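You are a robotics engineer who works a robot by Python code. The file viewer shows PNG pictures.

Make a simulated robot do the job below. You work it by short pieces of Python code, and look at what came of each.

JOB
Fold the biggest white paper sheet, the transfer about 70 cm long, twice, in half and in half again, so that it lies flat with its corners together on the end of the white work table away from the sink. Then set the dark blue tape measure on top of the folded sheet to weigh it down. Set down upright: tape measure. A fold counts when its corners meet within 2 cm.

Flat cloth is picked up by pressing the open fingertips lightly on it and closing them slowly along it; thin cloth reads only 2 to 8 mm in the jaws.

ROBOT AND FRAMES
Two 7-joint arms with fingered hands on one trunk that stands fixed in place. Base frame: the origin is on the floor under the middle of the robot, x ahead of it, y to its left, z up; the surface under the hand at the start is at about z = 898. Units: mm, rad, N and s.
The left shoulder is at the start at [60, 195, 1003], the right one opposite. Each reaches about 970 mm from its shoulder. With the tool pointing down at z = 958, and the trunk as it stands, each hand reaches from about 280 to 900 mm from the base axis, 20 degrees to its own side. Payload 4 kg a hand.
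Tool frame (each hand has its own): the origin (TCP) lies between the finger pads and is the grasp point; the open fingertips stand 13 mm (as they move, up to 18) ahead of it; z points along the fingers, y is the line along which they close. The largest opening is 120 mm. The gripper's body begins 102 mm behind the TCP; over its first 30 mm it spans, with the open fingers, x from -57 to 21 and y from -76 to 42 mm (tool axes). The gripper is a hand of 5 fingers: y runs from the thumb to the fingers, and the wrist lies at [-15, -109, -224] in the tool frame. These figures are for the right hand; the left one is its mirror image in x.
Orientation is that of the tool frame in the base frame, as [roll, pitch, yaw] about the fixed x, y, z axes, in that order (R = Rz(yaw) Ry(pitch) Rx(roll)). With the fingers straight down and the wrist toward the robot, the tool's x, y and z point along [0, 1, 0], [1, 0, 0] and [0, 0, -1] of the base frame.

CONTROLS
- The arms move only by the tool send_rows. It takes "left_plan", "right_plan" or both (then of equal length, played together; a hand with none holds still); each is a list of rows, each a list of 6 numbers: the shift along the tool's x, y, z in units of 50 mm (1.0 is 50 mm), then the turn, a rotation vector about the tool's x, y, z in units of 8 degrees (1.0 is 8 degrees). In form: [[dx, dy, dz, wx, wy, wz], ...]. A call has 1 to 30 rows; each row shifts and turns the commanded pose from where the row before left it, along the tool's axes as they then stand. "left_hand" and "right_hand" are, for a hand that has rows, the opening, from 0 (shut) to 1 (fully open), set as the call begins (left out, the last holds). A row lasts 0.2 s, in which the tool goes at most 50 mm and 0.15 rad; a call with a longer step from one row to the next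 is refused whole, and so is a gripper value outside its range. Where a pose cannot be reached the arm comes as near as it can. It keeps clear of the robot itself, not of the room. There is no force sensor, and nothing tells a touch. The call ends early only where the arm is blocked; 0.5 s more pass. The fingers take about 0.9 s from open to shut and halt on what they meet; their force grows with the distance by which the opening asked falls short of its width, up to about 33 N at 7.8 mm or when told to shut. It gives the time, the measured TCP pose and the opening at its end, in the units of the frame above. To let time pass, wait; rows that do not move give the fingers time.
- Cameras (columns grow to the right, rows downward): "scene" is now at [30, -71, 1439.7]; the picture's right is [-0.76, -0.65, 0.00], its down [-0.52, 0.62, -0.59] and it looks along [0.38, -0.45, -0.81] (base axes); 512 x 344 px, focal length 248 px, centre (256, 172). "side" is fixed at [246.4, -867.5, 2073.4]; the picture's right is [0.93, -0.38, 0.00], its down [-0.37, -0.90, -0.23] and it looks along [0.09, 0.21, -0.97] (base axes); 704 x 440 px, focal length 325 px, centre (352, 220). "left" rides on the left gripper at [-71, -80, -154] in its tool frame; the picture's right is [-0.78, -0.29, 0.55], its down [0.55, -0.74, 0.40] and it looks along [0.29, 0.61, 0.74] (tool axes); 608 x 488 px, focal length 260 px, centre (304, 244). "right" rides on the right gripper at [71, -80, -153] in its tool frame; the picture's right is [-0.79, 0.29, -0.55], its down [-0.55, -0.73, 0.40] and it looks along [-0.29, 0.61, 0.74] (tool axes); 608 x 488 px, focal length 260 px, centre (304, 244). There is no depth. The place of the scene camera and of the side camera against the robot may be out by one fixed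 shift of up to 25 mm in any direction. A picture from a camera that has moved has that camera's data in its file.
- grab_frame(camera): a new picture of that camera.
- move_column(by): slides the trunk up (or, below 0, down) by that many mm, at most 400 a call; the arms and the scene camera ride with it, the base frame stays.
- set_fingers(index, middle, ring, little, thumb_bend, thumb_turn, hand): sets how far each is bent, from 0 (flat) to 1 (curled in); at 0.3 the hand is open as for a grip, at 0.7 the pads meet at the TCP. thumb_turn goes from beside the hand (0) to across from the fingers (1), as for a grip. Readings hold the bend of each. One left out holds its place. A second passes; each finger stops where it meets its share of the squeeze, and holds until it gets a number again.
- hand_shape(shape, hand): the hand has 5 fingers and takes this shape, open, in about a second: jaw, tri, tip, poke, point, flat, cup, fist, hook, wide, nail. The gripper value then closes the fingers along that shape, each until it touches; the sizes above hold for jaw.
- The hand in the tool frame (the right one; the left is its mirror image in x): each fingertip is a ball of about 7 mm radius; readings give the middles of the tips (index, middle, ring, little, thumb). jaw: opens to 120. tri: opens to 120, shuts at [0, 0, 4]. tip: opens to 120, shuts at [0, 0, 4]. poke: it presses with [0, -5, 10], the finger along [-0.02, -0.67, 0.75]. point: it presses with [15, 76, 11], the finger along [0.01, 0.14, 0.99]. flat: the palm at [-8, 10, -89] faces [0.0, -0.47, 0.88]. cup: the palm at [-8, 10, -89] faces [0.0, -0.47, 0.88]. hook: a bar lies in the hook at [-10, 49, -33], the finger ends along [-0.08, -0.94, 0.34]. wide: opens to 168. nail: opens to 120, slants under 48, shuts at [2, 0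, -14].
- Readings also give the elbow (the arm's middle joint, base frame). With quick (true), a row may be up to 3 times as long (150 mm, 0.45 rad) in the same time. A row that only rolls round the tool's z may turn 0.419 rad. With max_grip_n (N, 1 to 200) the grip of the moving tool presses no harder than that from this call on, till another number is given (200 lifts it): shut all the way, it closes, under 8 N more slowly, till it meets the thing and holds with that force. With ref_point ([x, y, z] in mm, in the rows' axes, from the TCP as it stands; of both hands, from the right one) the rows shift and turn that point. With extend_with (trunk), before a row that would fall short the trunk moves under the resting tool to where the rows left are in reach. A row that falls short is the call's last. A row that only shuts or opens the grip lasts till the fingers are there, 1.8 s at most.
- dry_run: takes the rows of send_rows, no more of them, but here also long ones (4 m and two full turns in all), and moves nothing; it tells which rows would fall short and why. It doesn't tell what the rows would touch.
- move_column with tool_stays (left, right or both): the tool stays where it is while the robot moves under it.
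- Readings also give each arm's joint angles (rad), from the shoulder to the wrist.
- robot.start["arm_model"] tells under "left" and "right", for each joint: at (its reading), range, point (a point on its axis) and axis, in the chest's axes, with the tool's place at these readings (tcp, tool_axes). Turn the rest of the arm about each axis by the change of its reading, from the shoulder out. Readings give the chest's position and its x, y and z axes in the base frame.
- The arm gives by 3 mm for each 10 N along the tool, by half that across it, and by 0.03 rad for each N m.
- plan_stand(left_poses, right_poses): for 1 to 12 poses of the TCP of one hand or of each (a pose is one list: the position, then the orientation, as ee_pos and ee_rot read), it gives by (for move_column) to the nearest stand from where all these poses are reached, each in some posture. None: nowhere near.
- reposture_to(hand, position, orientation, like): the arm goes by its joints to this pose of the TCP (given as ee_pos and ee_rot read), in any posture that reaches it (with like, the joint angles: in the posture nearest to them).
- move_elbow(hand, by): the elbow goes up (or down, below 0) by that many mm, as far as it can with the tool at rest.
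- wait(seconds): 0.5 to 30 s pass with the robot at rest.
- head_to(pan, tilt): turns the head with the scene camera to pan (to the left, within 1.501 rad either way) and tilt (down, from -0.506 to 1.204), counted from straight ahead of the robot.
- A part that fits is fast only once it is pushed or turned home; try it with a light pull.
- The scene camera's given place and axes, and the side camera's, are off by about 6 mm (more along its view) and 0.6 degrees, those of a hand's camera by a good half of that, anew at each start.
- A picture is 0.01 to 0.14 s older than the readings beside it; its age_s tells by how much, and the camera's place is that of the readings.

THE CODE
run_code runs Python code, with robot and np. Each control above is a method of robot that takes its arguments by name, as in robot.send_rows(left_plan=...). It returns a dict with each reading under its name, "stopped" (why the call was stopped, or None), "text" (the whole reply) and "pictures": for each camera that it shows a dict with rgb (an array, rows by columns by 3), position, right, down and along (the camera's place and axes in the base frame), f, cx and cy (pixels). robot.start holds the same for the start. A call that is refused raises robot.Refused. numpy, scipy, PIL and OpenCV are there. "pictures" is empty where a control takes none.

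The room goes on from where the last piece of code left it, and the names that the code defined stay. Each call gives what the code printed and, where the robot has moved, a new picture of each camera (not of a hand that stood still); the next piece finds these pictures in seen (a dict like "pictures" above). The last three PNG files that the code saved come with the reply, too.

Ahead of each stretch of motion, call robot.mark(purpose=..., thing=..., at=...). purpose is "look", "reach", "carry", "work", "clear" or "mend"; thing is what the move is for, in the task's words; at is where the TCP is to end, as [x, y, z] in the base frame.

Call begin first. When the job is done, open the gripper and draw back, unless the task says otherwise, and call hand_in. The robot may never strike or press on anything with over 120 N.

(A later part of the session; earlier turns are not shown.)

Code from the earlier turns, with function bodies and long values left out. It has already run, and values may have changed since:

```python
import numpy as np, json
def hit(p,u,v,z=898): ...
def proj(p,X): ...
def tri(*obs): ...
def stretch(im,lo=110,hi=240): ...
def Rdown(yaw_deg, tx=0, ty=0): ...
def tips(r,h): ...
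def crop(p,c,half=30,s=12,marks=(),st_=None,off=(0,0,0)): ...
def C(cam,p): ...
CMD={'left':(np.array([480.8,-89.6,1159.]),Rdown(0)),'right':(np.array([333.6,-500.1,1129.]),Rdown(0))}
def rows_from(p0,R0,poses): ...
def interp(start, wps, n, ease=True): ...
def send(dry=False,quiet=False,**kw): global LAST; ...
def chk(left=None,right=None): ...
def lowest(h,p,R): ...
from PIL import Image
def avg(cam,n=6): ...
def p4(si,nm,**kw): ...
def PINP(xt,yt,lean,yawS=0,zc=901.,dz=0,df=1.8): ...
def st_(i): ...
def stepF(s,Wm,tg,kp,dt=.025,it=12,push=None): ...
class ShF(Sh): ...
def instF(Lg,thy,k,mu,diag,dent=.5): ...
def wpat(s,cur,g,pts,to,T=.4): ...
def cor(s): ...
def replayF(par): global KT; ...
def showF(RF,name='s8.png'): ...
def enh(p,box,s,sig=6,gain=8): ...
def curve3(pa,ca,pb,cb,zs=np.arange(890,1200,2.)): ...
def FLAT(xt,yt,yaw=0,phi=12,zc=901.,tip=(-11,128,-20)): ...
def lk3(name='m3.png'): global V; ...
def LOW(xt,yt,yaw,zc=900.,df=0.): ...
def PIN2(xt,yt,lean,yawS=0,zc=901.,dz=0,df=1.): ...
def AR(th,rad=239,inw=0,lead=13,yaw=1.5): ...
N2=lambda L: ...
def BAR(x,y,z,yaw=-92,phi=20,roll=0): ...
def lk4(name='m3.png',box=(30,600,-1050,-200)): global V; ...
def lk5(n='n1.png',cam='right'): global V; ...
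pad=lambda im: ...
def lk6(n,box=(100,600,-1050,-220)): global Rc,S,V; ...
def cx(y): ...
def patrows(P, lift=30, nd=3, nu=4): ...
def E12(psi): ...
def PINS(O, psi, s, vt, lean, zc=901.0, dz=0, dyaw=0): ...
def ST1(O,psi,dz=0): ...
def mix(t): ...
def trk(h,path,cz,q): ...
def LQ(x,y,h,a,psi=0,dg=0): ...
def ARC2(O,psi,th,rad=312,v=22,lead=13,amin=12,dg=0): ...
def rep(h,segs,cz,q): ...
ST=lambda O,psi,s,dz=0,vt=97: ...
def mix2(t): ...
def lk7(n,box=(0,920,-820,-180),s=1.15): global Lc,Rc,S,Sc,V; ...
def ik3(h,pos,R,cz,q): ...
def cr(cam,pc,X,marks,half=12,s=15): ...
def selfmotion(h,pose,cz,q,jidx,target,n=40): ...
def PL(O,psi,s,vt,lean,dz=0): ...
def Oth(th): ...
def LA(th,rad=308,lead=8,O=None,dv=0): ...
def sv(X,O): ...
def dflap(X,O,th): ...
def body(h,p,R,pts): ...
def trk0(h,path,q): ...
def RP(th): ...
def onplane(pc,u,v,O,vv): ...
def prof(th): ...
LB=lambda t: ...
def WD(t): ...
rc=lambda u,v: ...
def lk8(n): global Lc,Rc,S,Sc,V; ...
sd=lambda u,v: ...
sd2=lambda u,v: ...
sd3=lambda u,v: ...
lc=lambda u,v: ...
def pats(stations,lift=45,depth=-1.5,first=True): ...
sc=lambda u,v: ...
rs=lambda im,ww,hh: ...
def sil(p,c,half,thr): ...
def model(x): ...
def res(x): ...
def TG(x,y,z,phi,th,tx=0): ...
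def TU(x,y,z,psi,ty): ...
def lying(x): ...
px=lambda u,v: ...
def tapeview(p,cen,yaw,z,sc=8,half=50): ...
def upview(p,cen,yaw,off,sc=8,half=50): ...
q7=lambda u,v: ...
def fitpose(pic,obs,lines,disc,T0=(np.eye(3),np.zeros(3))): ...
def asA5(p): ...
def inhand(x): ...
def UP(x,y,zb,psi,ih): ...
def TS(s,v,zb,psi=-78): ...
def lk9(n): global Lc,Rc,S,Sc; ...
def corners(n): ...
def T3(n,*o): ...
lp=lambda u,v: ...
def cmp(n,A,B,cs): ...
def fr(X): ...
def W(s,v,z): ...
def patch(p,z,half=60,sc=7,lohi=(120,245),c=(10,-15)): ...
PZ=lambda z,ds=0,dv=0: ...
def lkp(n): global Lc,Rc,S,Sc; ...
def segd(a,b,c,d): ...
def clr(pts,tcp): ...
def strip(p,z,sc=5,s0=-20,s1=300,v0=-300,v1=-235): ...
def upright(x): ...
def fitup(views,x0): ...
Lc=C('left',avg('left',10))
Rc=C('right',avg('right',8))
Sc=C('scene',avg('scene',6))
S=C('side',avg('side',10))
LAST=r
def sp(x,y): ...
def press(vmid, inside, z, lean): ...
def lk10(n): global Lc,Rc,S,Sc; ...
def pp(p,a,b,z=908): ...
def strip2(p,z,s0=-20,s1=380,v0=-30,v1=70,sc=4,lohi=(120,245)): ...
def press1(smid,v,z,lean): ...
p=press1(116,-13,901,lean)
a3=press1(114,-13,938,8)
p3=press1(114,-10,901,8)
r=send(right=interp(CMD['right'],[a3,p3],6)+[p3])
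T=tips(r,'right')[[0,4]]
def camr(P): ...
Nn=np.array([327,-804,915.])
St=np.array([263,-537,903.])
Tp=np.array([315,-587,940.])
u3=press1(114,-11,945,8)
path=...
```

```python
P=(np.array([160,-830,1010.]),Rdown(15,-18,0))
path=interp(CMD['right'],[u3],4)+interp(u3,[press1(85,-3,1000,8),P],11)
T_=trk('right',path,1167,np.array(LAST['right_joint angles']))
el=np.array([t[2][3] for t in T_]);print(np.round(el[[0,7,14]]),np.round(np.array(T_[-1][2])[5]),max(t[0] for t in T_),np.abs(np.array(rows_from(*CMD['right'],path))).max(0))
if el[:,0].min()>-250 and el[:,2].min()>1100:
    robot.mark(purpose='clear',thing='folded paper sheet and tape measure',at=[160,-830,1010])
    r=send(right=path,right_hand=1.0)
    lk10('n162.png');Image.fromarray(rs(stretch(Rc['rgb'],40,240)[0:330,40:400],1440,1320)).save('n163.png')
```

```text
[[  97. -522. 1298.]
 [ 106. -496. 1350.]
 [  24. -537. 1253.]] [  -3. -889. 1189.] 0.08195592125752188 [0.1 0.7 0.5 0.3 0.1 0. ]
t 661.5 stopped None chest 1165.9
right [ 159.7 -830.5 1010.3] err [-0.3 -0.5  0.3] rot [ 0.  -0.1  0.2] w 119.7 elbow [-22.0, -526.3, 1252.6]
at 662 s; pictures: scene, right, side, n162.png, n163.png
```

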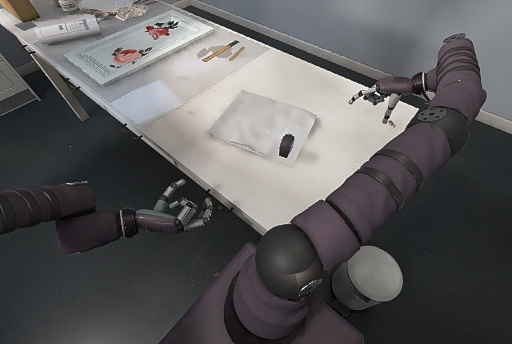

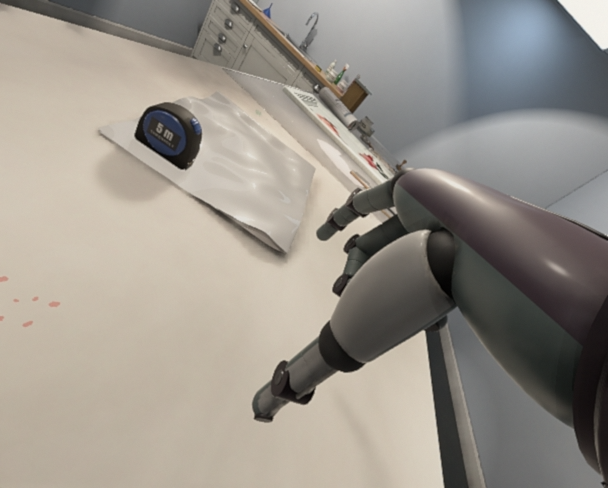

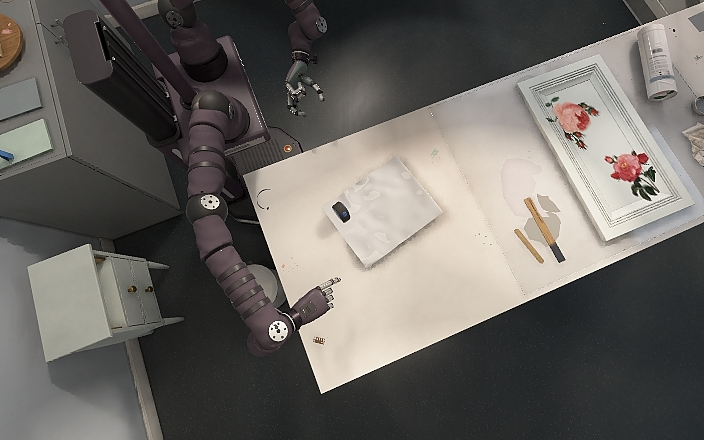

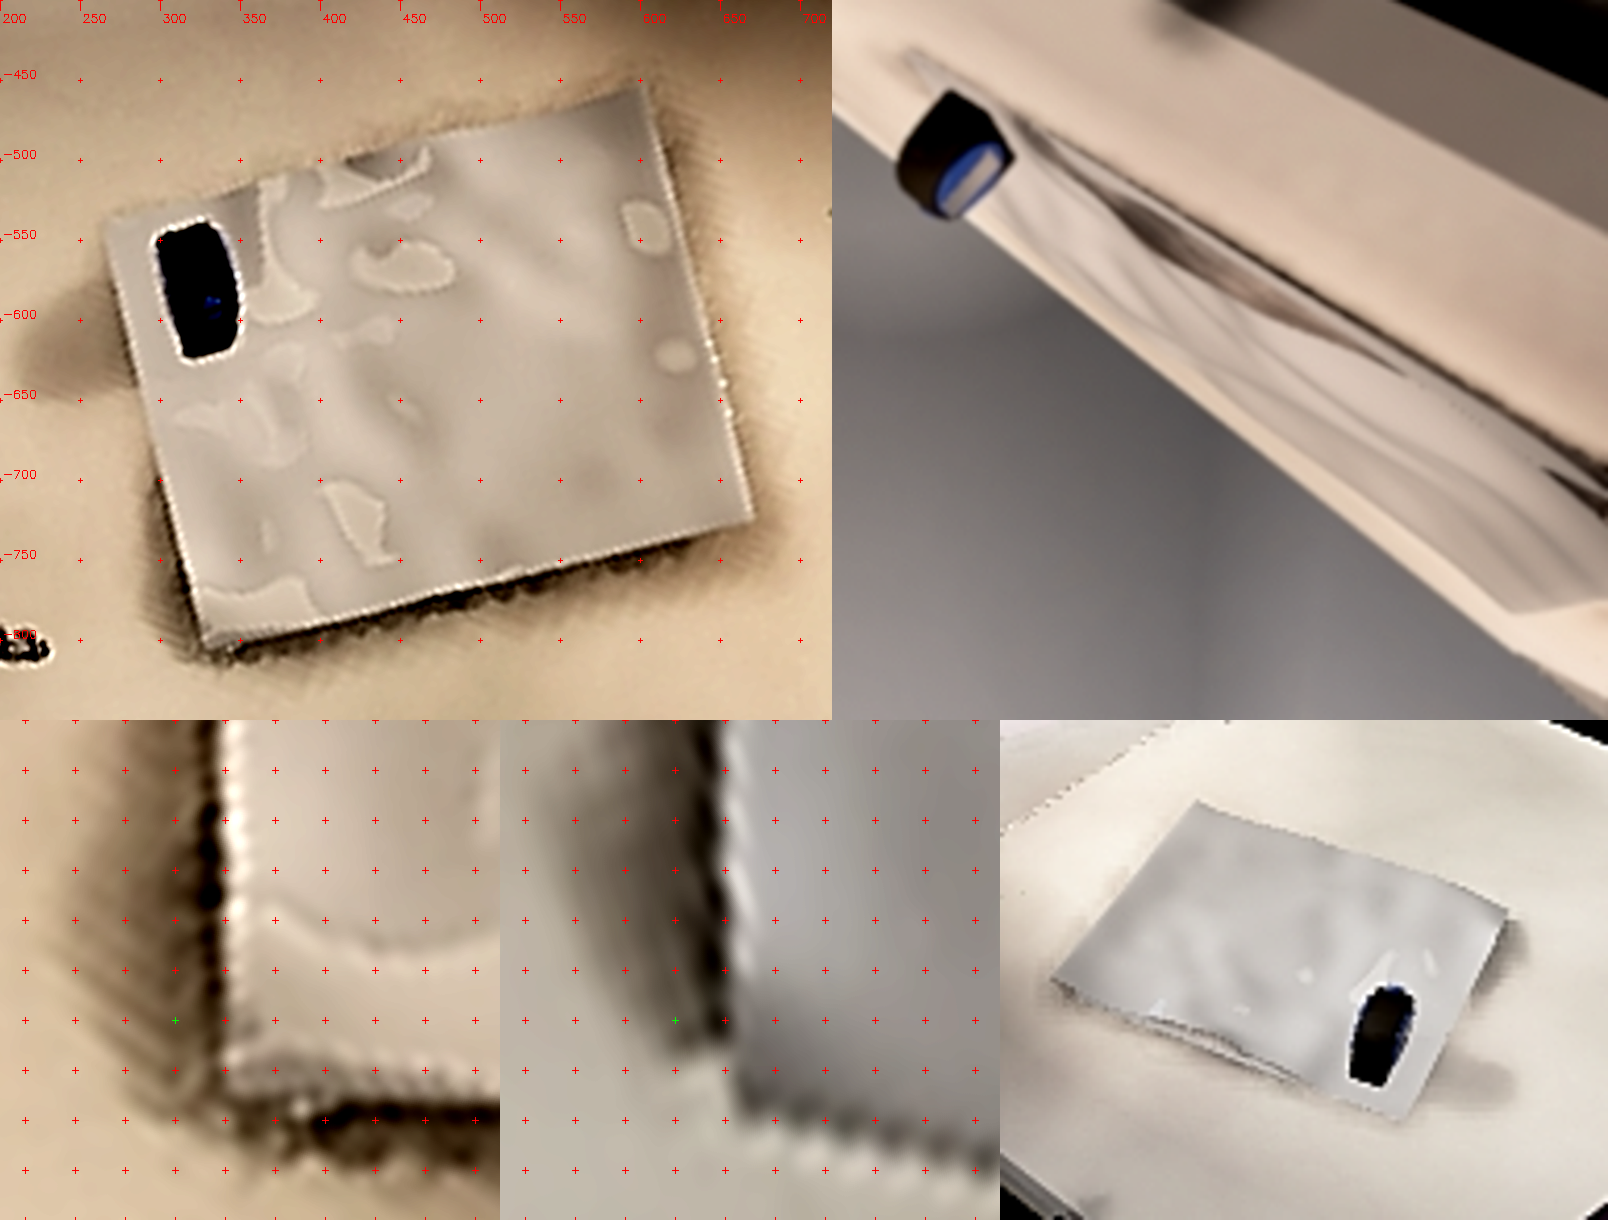

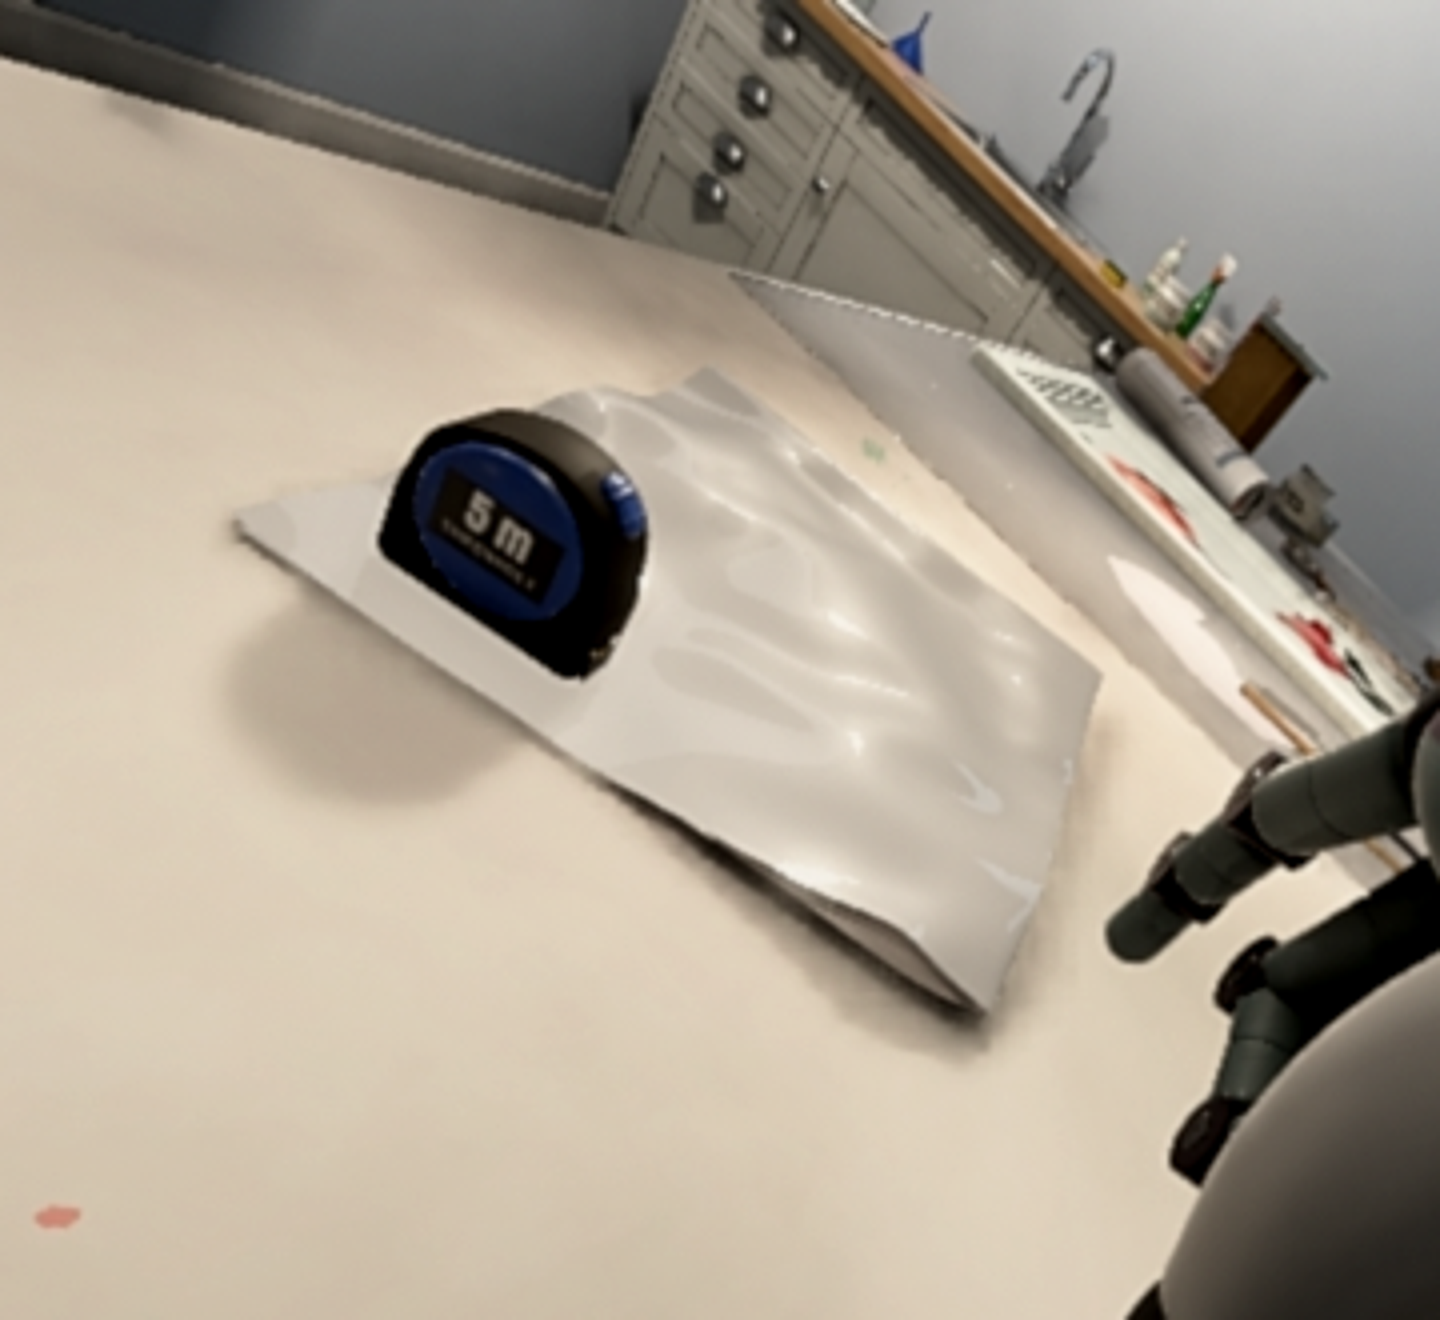

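```python
Rc=C('right',avg('right',10))
X,e=tri((S,*pp(S,9.5,16)),(Sc,*pp(Sc,12,20)),(Rc,40+990/4,1010/4));print('N',np.round(X),fr(X),e)
Fp=fr(hit(S,*pp(S,23.5,19),903));print('F',Fp,'plan gap',np.linalg.norm(Fp[:2]-fr(X)[:2]),'3d',np.linalg.norm(Fp-fr(X)))
def scp(u,v): return (195+(u-1000)/608*146,70+(v-720)/500*120)
print('M',tri((S,*proj(S,np.array([671.5,-725.5,899.]))),(Rc,40+1103/4,675/4),(Sc,*scp(1196,799))))
print('O',tri((S,*proj(S,np.array([601,-453,899.]))),(Rc,40+708/4,366/4),(Sc,*scp(1050,978))))
print('stack',tri((S,*proj(S,np.array([263,-537,899.]))),(Rc,40+233/4,520/4),(Sc,*scp(1405,1121))))
St=np.array([263,-537,902.])
ims=[crop(c,proj(c,St),h,s,st_='auto') for c,h,s in((S,10,40),(Sc,10,40),(Lc,20,20),(Rc,20,20))]
Image.fromarray(np.vstack([np.hstack(ims[:2]),np.hstack(ims[2:])])).save('n164.png')
print(LAST['left_width'],LAST['right_width'])
```

```text
N [ 328. -807.  912.] [10.3 15.8 12.7] [array([ 0.2, -0.3]), array([0.2, 0.1]), array([0.1, 0.2])]
F [24.  18.8  4. ] plan gap 14.024621207005913 3d 16.503938923784222
M (array([ 662.2, -727.9,  925. ]), [array([-0. , -0.2]), array([0.6, 0.1]), array([0.1, 0.3])])
O (array([ 596.1, -457.3,  916.6]), [array([-0.1, -0.5]), array([0.7, 0.4]), array([0.3, 0.2])])
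stack (array([ 262.7, -540. ,  902. ]), [array([0.2, 0.5]), array([-1.4, -1.2]), array([-0.4, -0. ])])
66.3 119.7
at 662 s; pictures: n164.png
```

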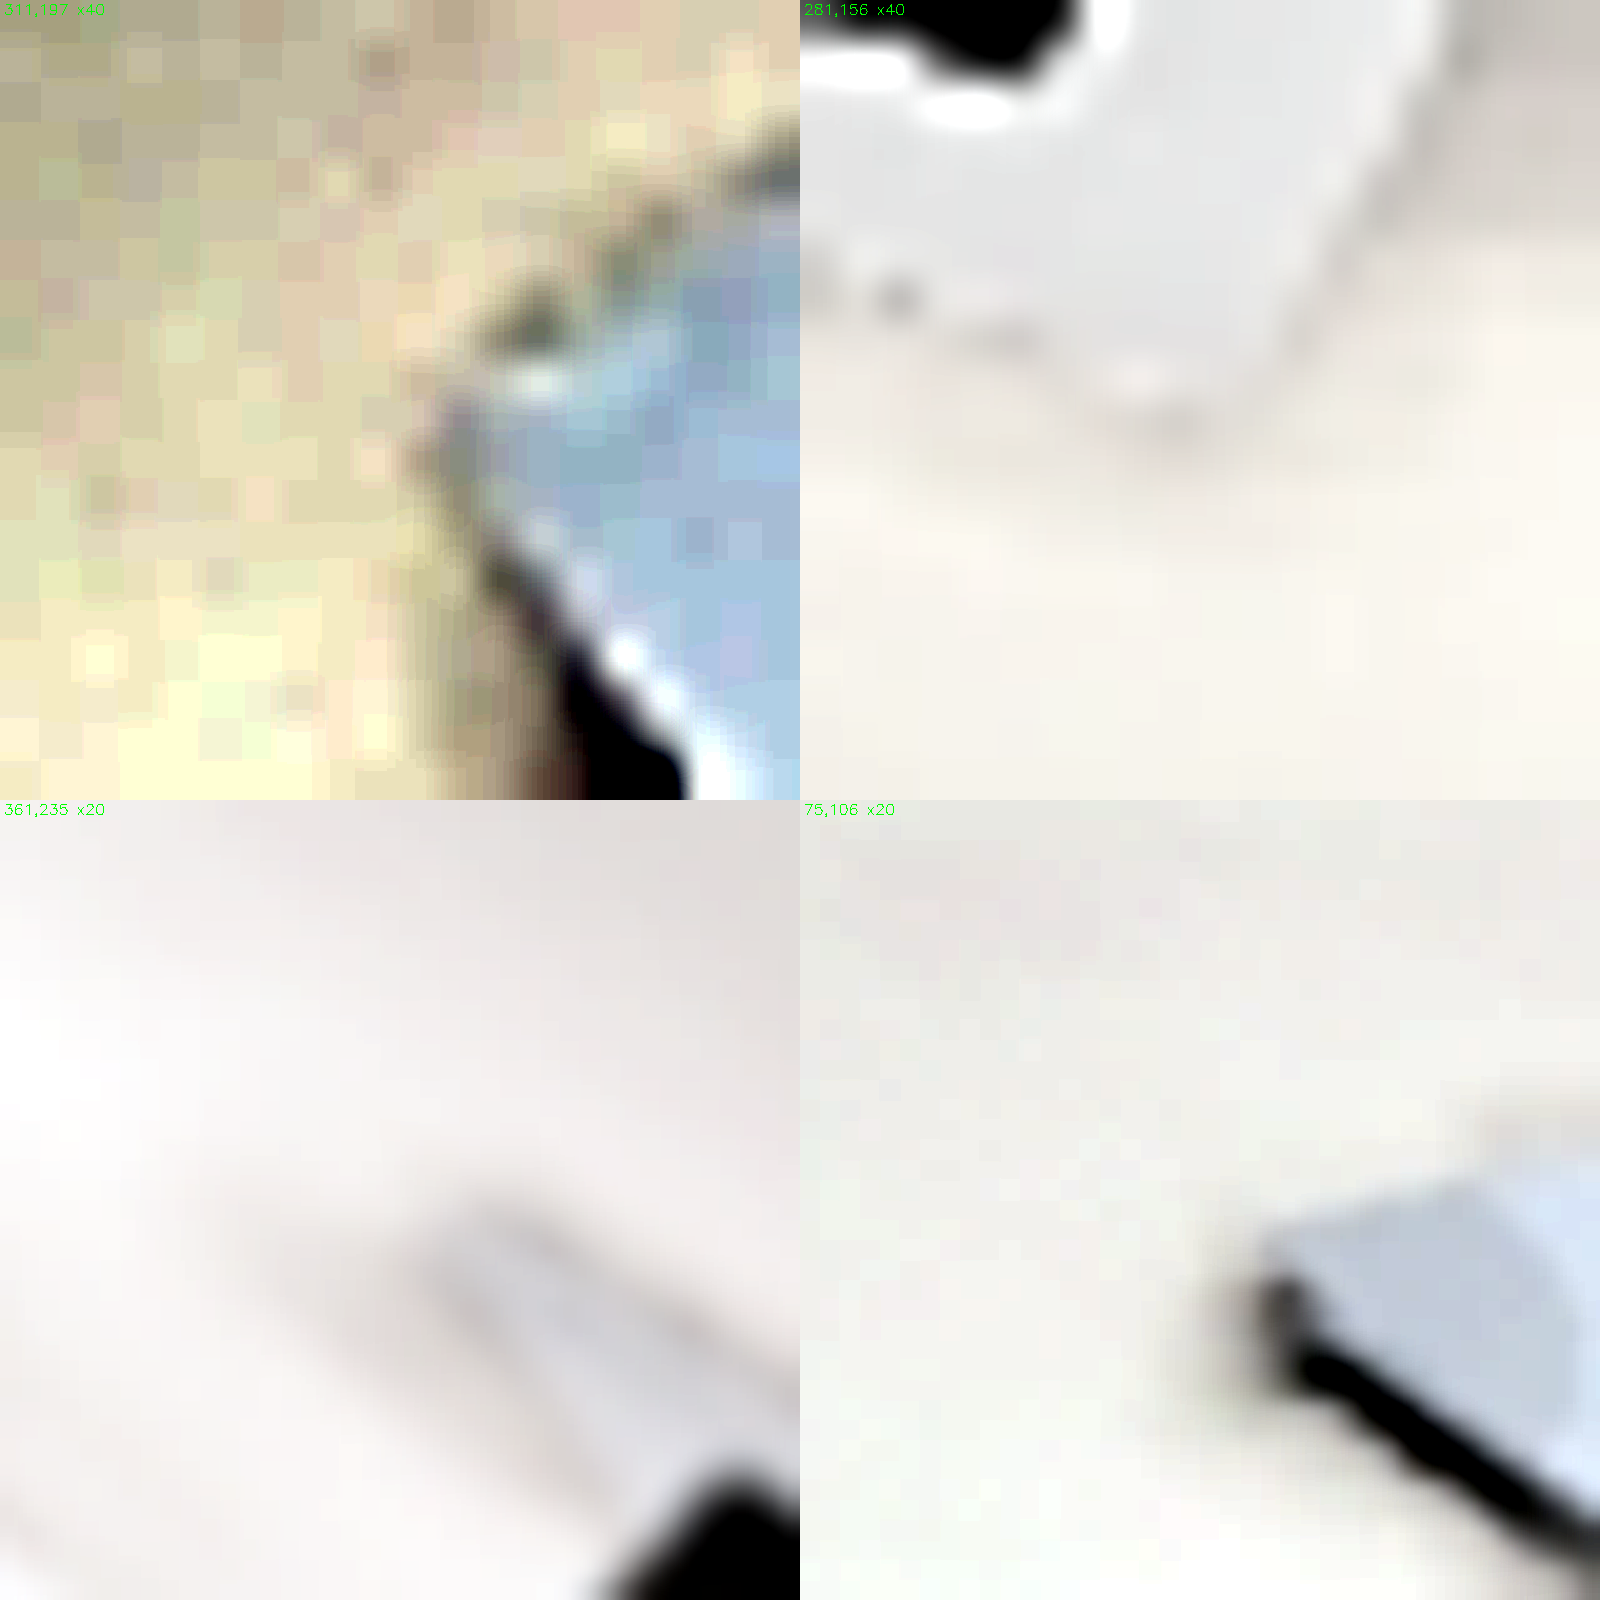

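Request:
hand_in()

```text
Handed in.
```

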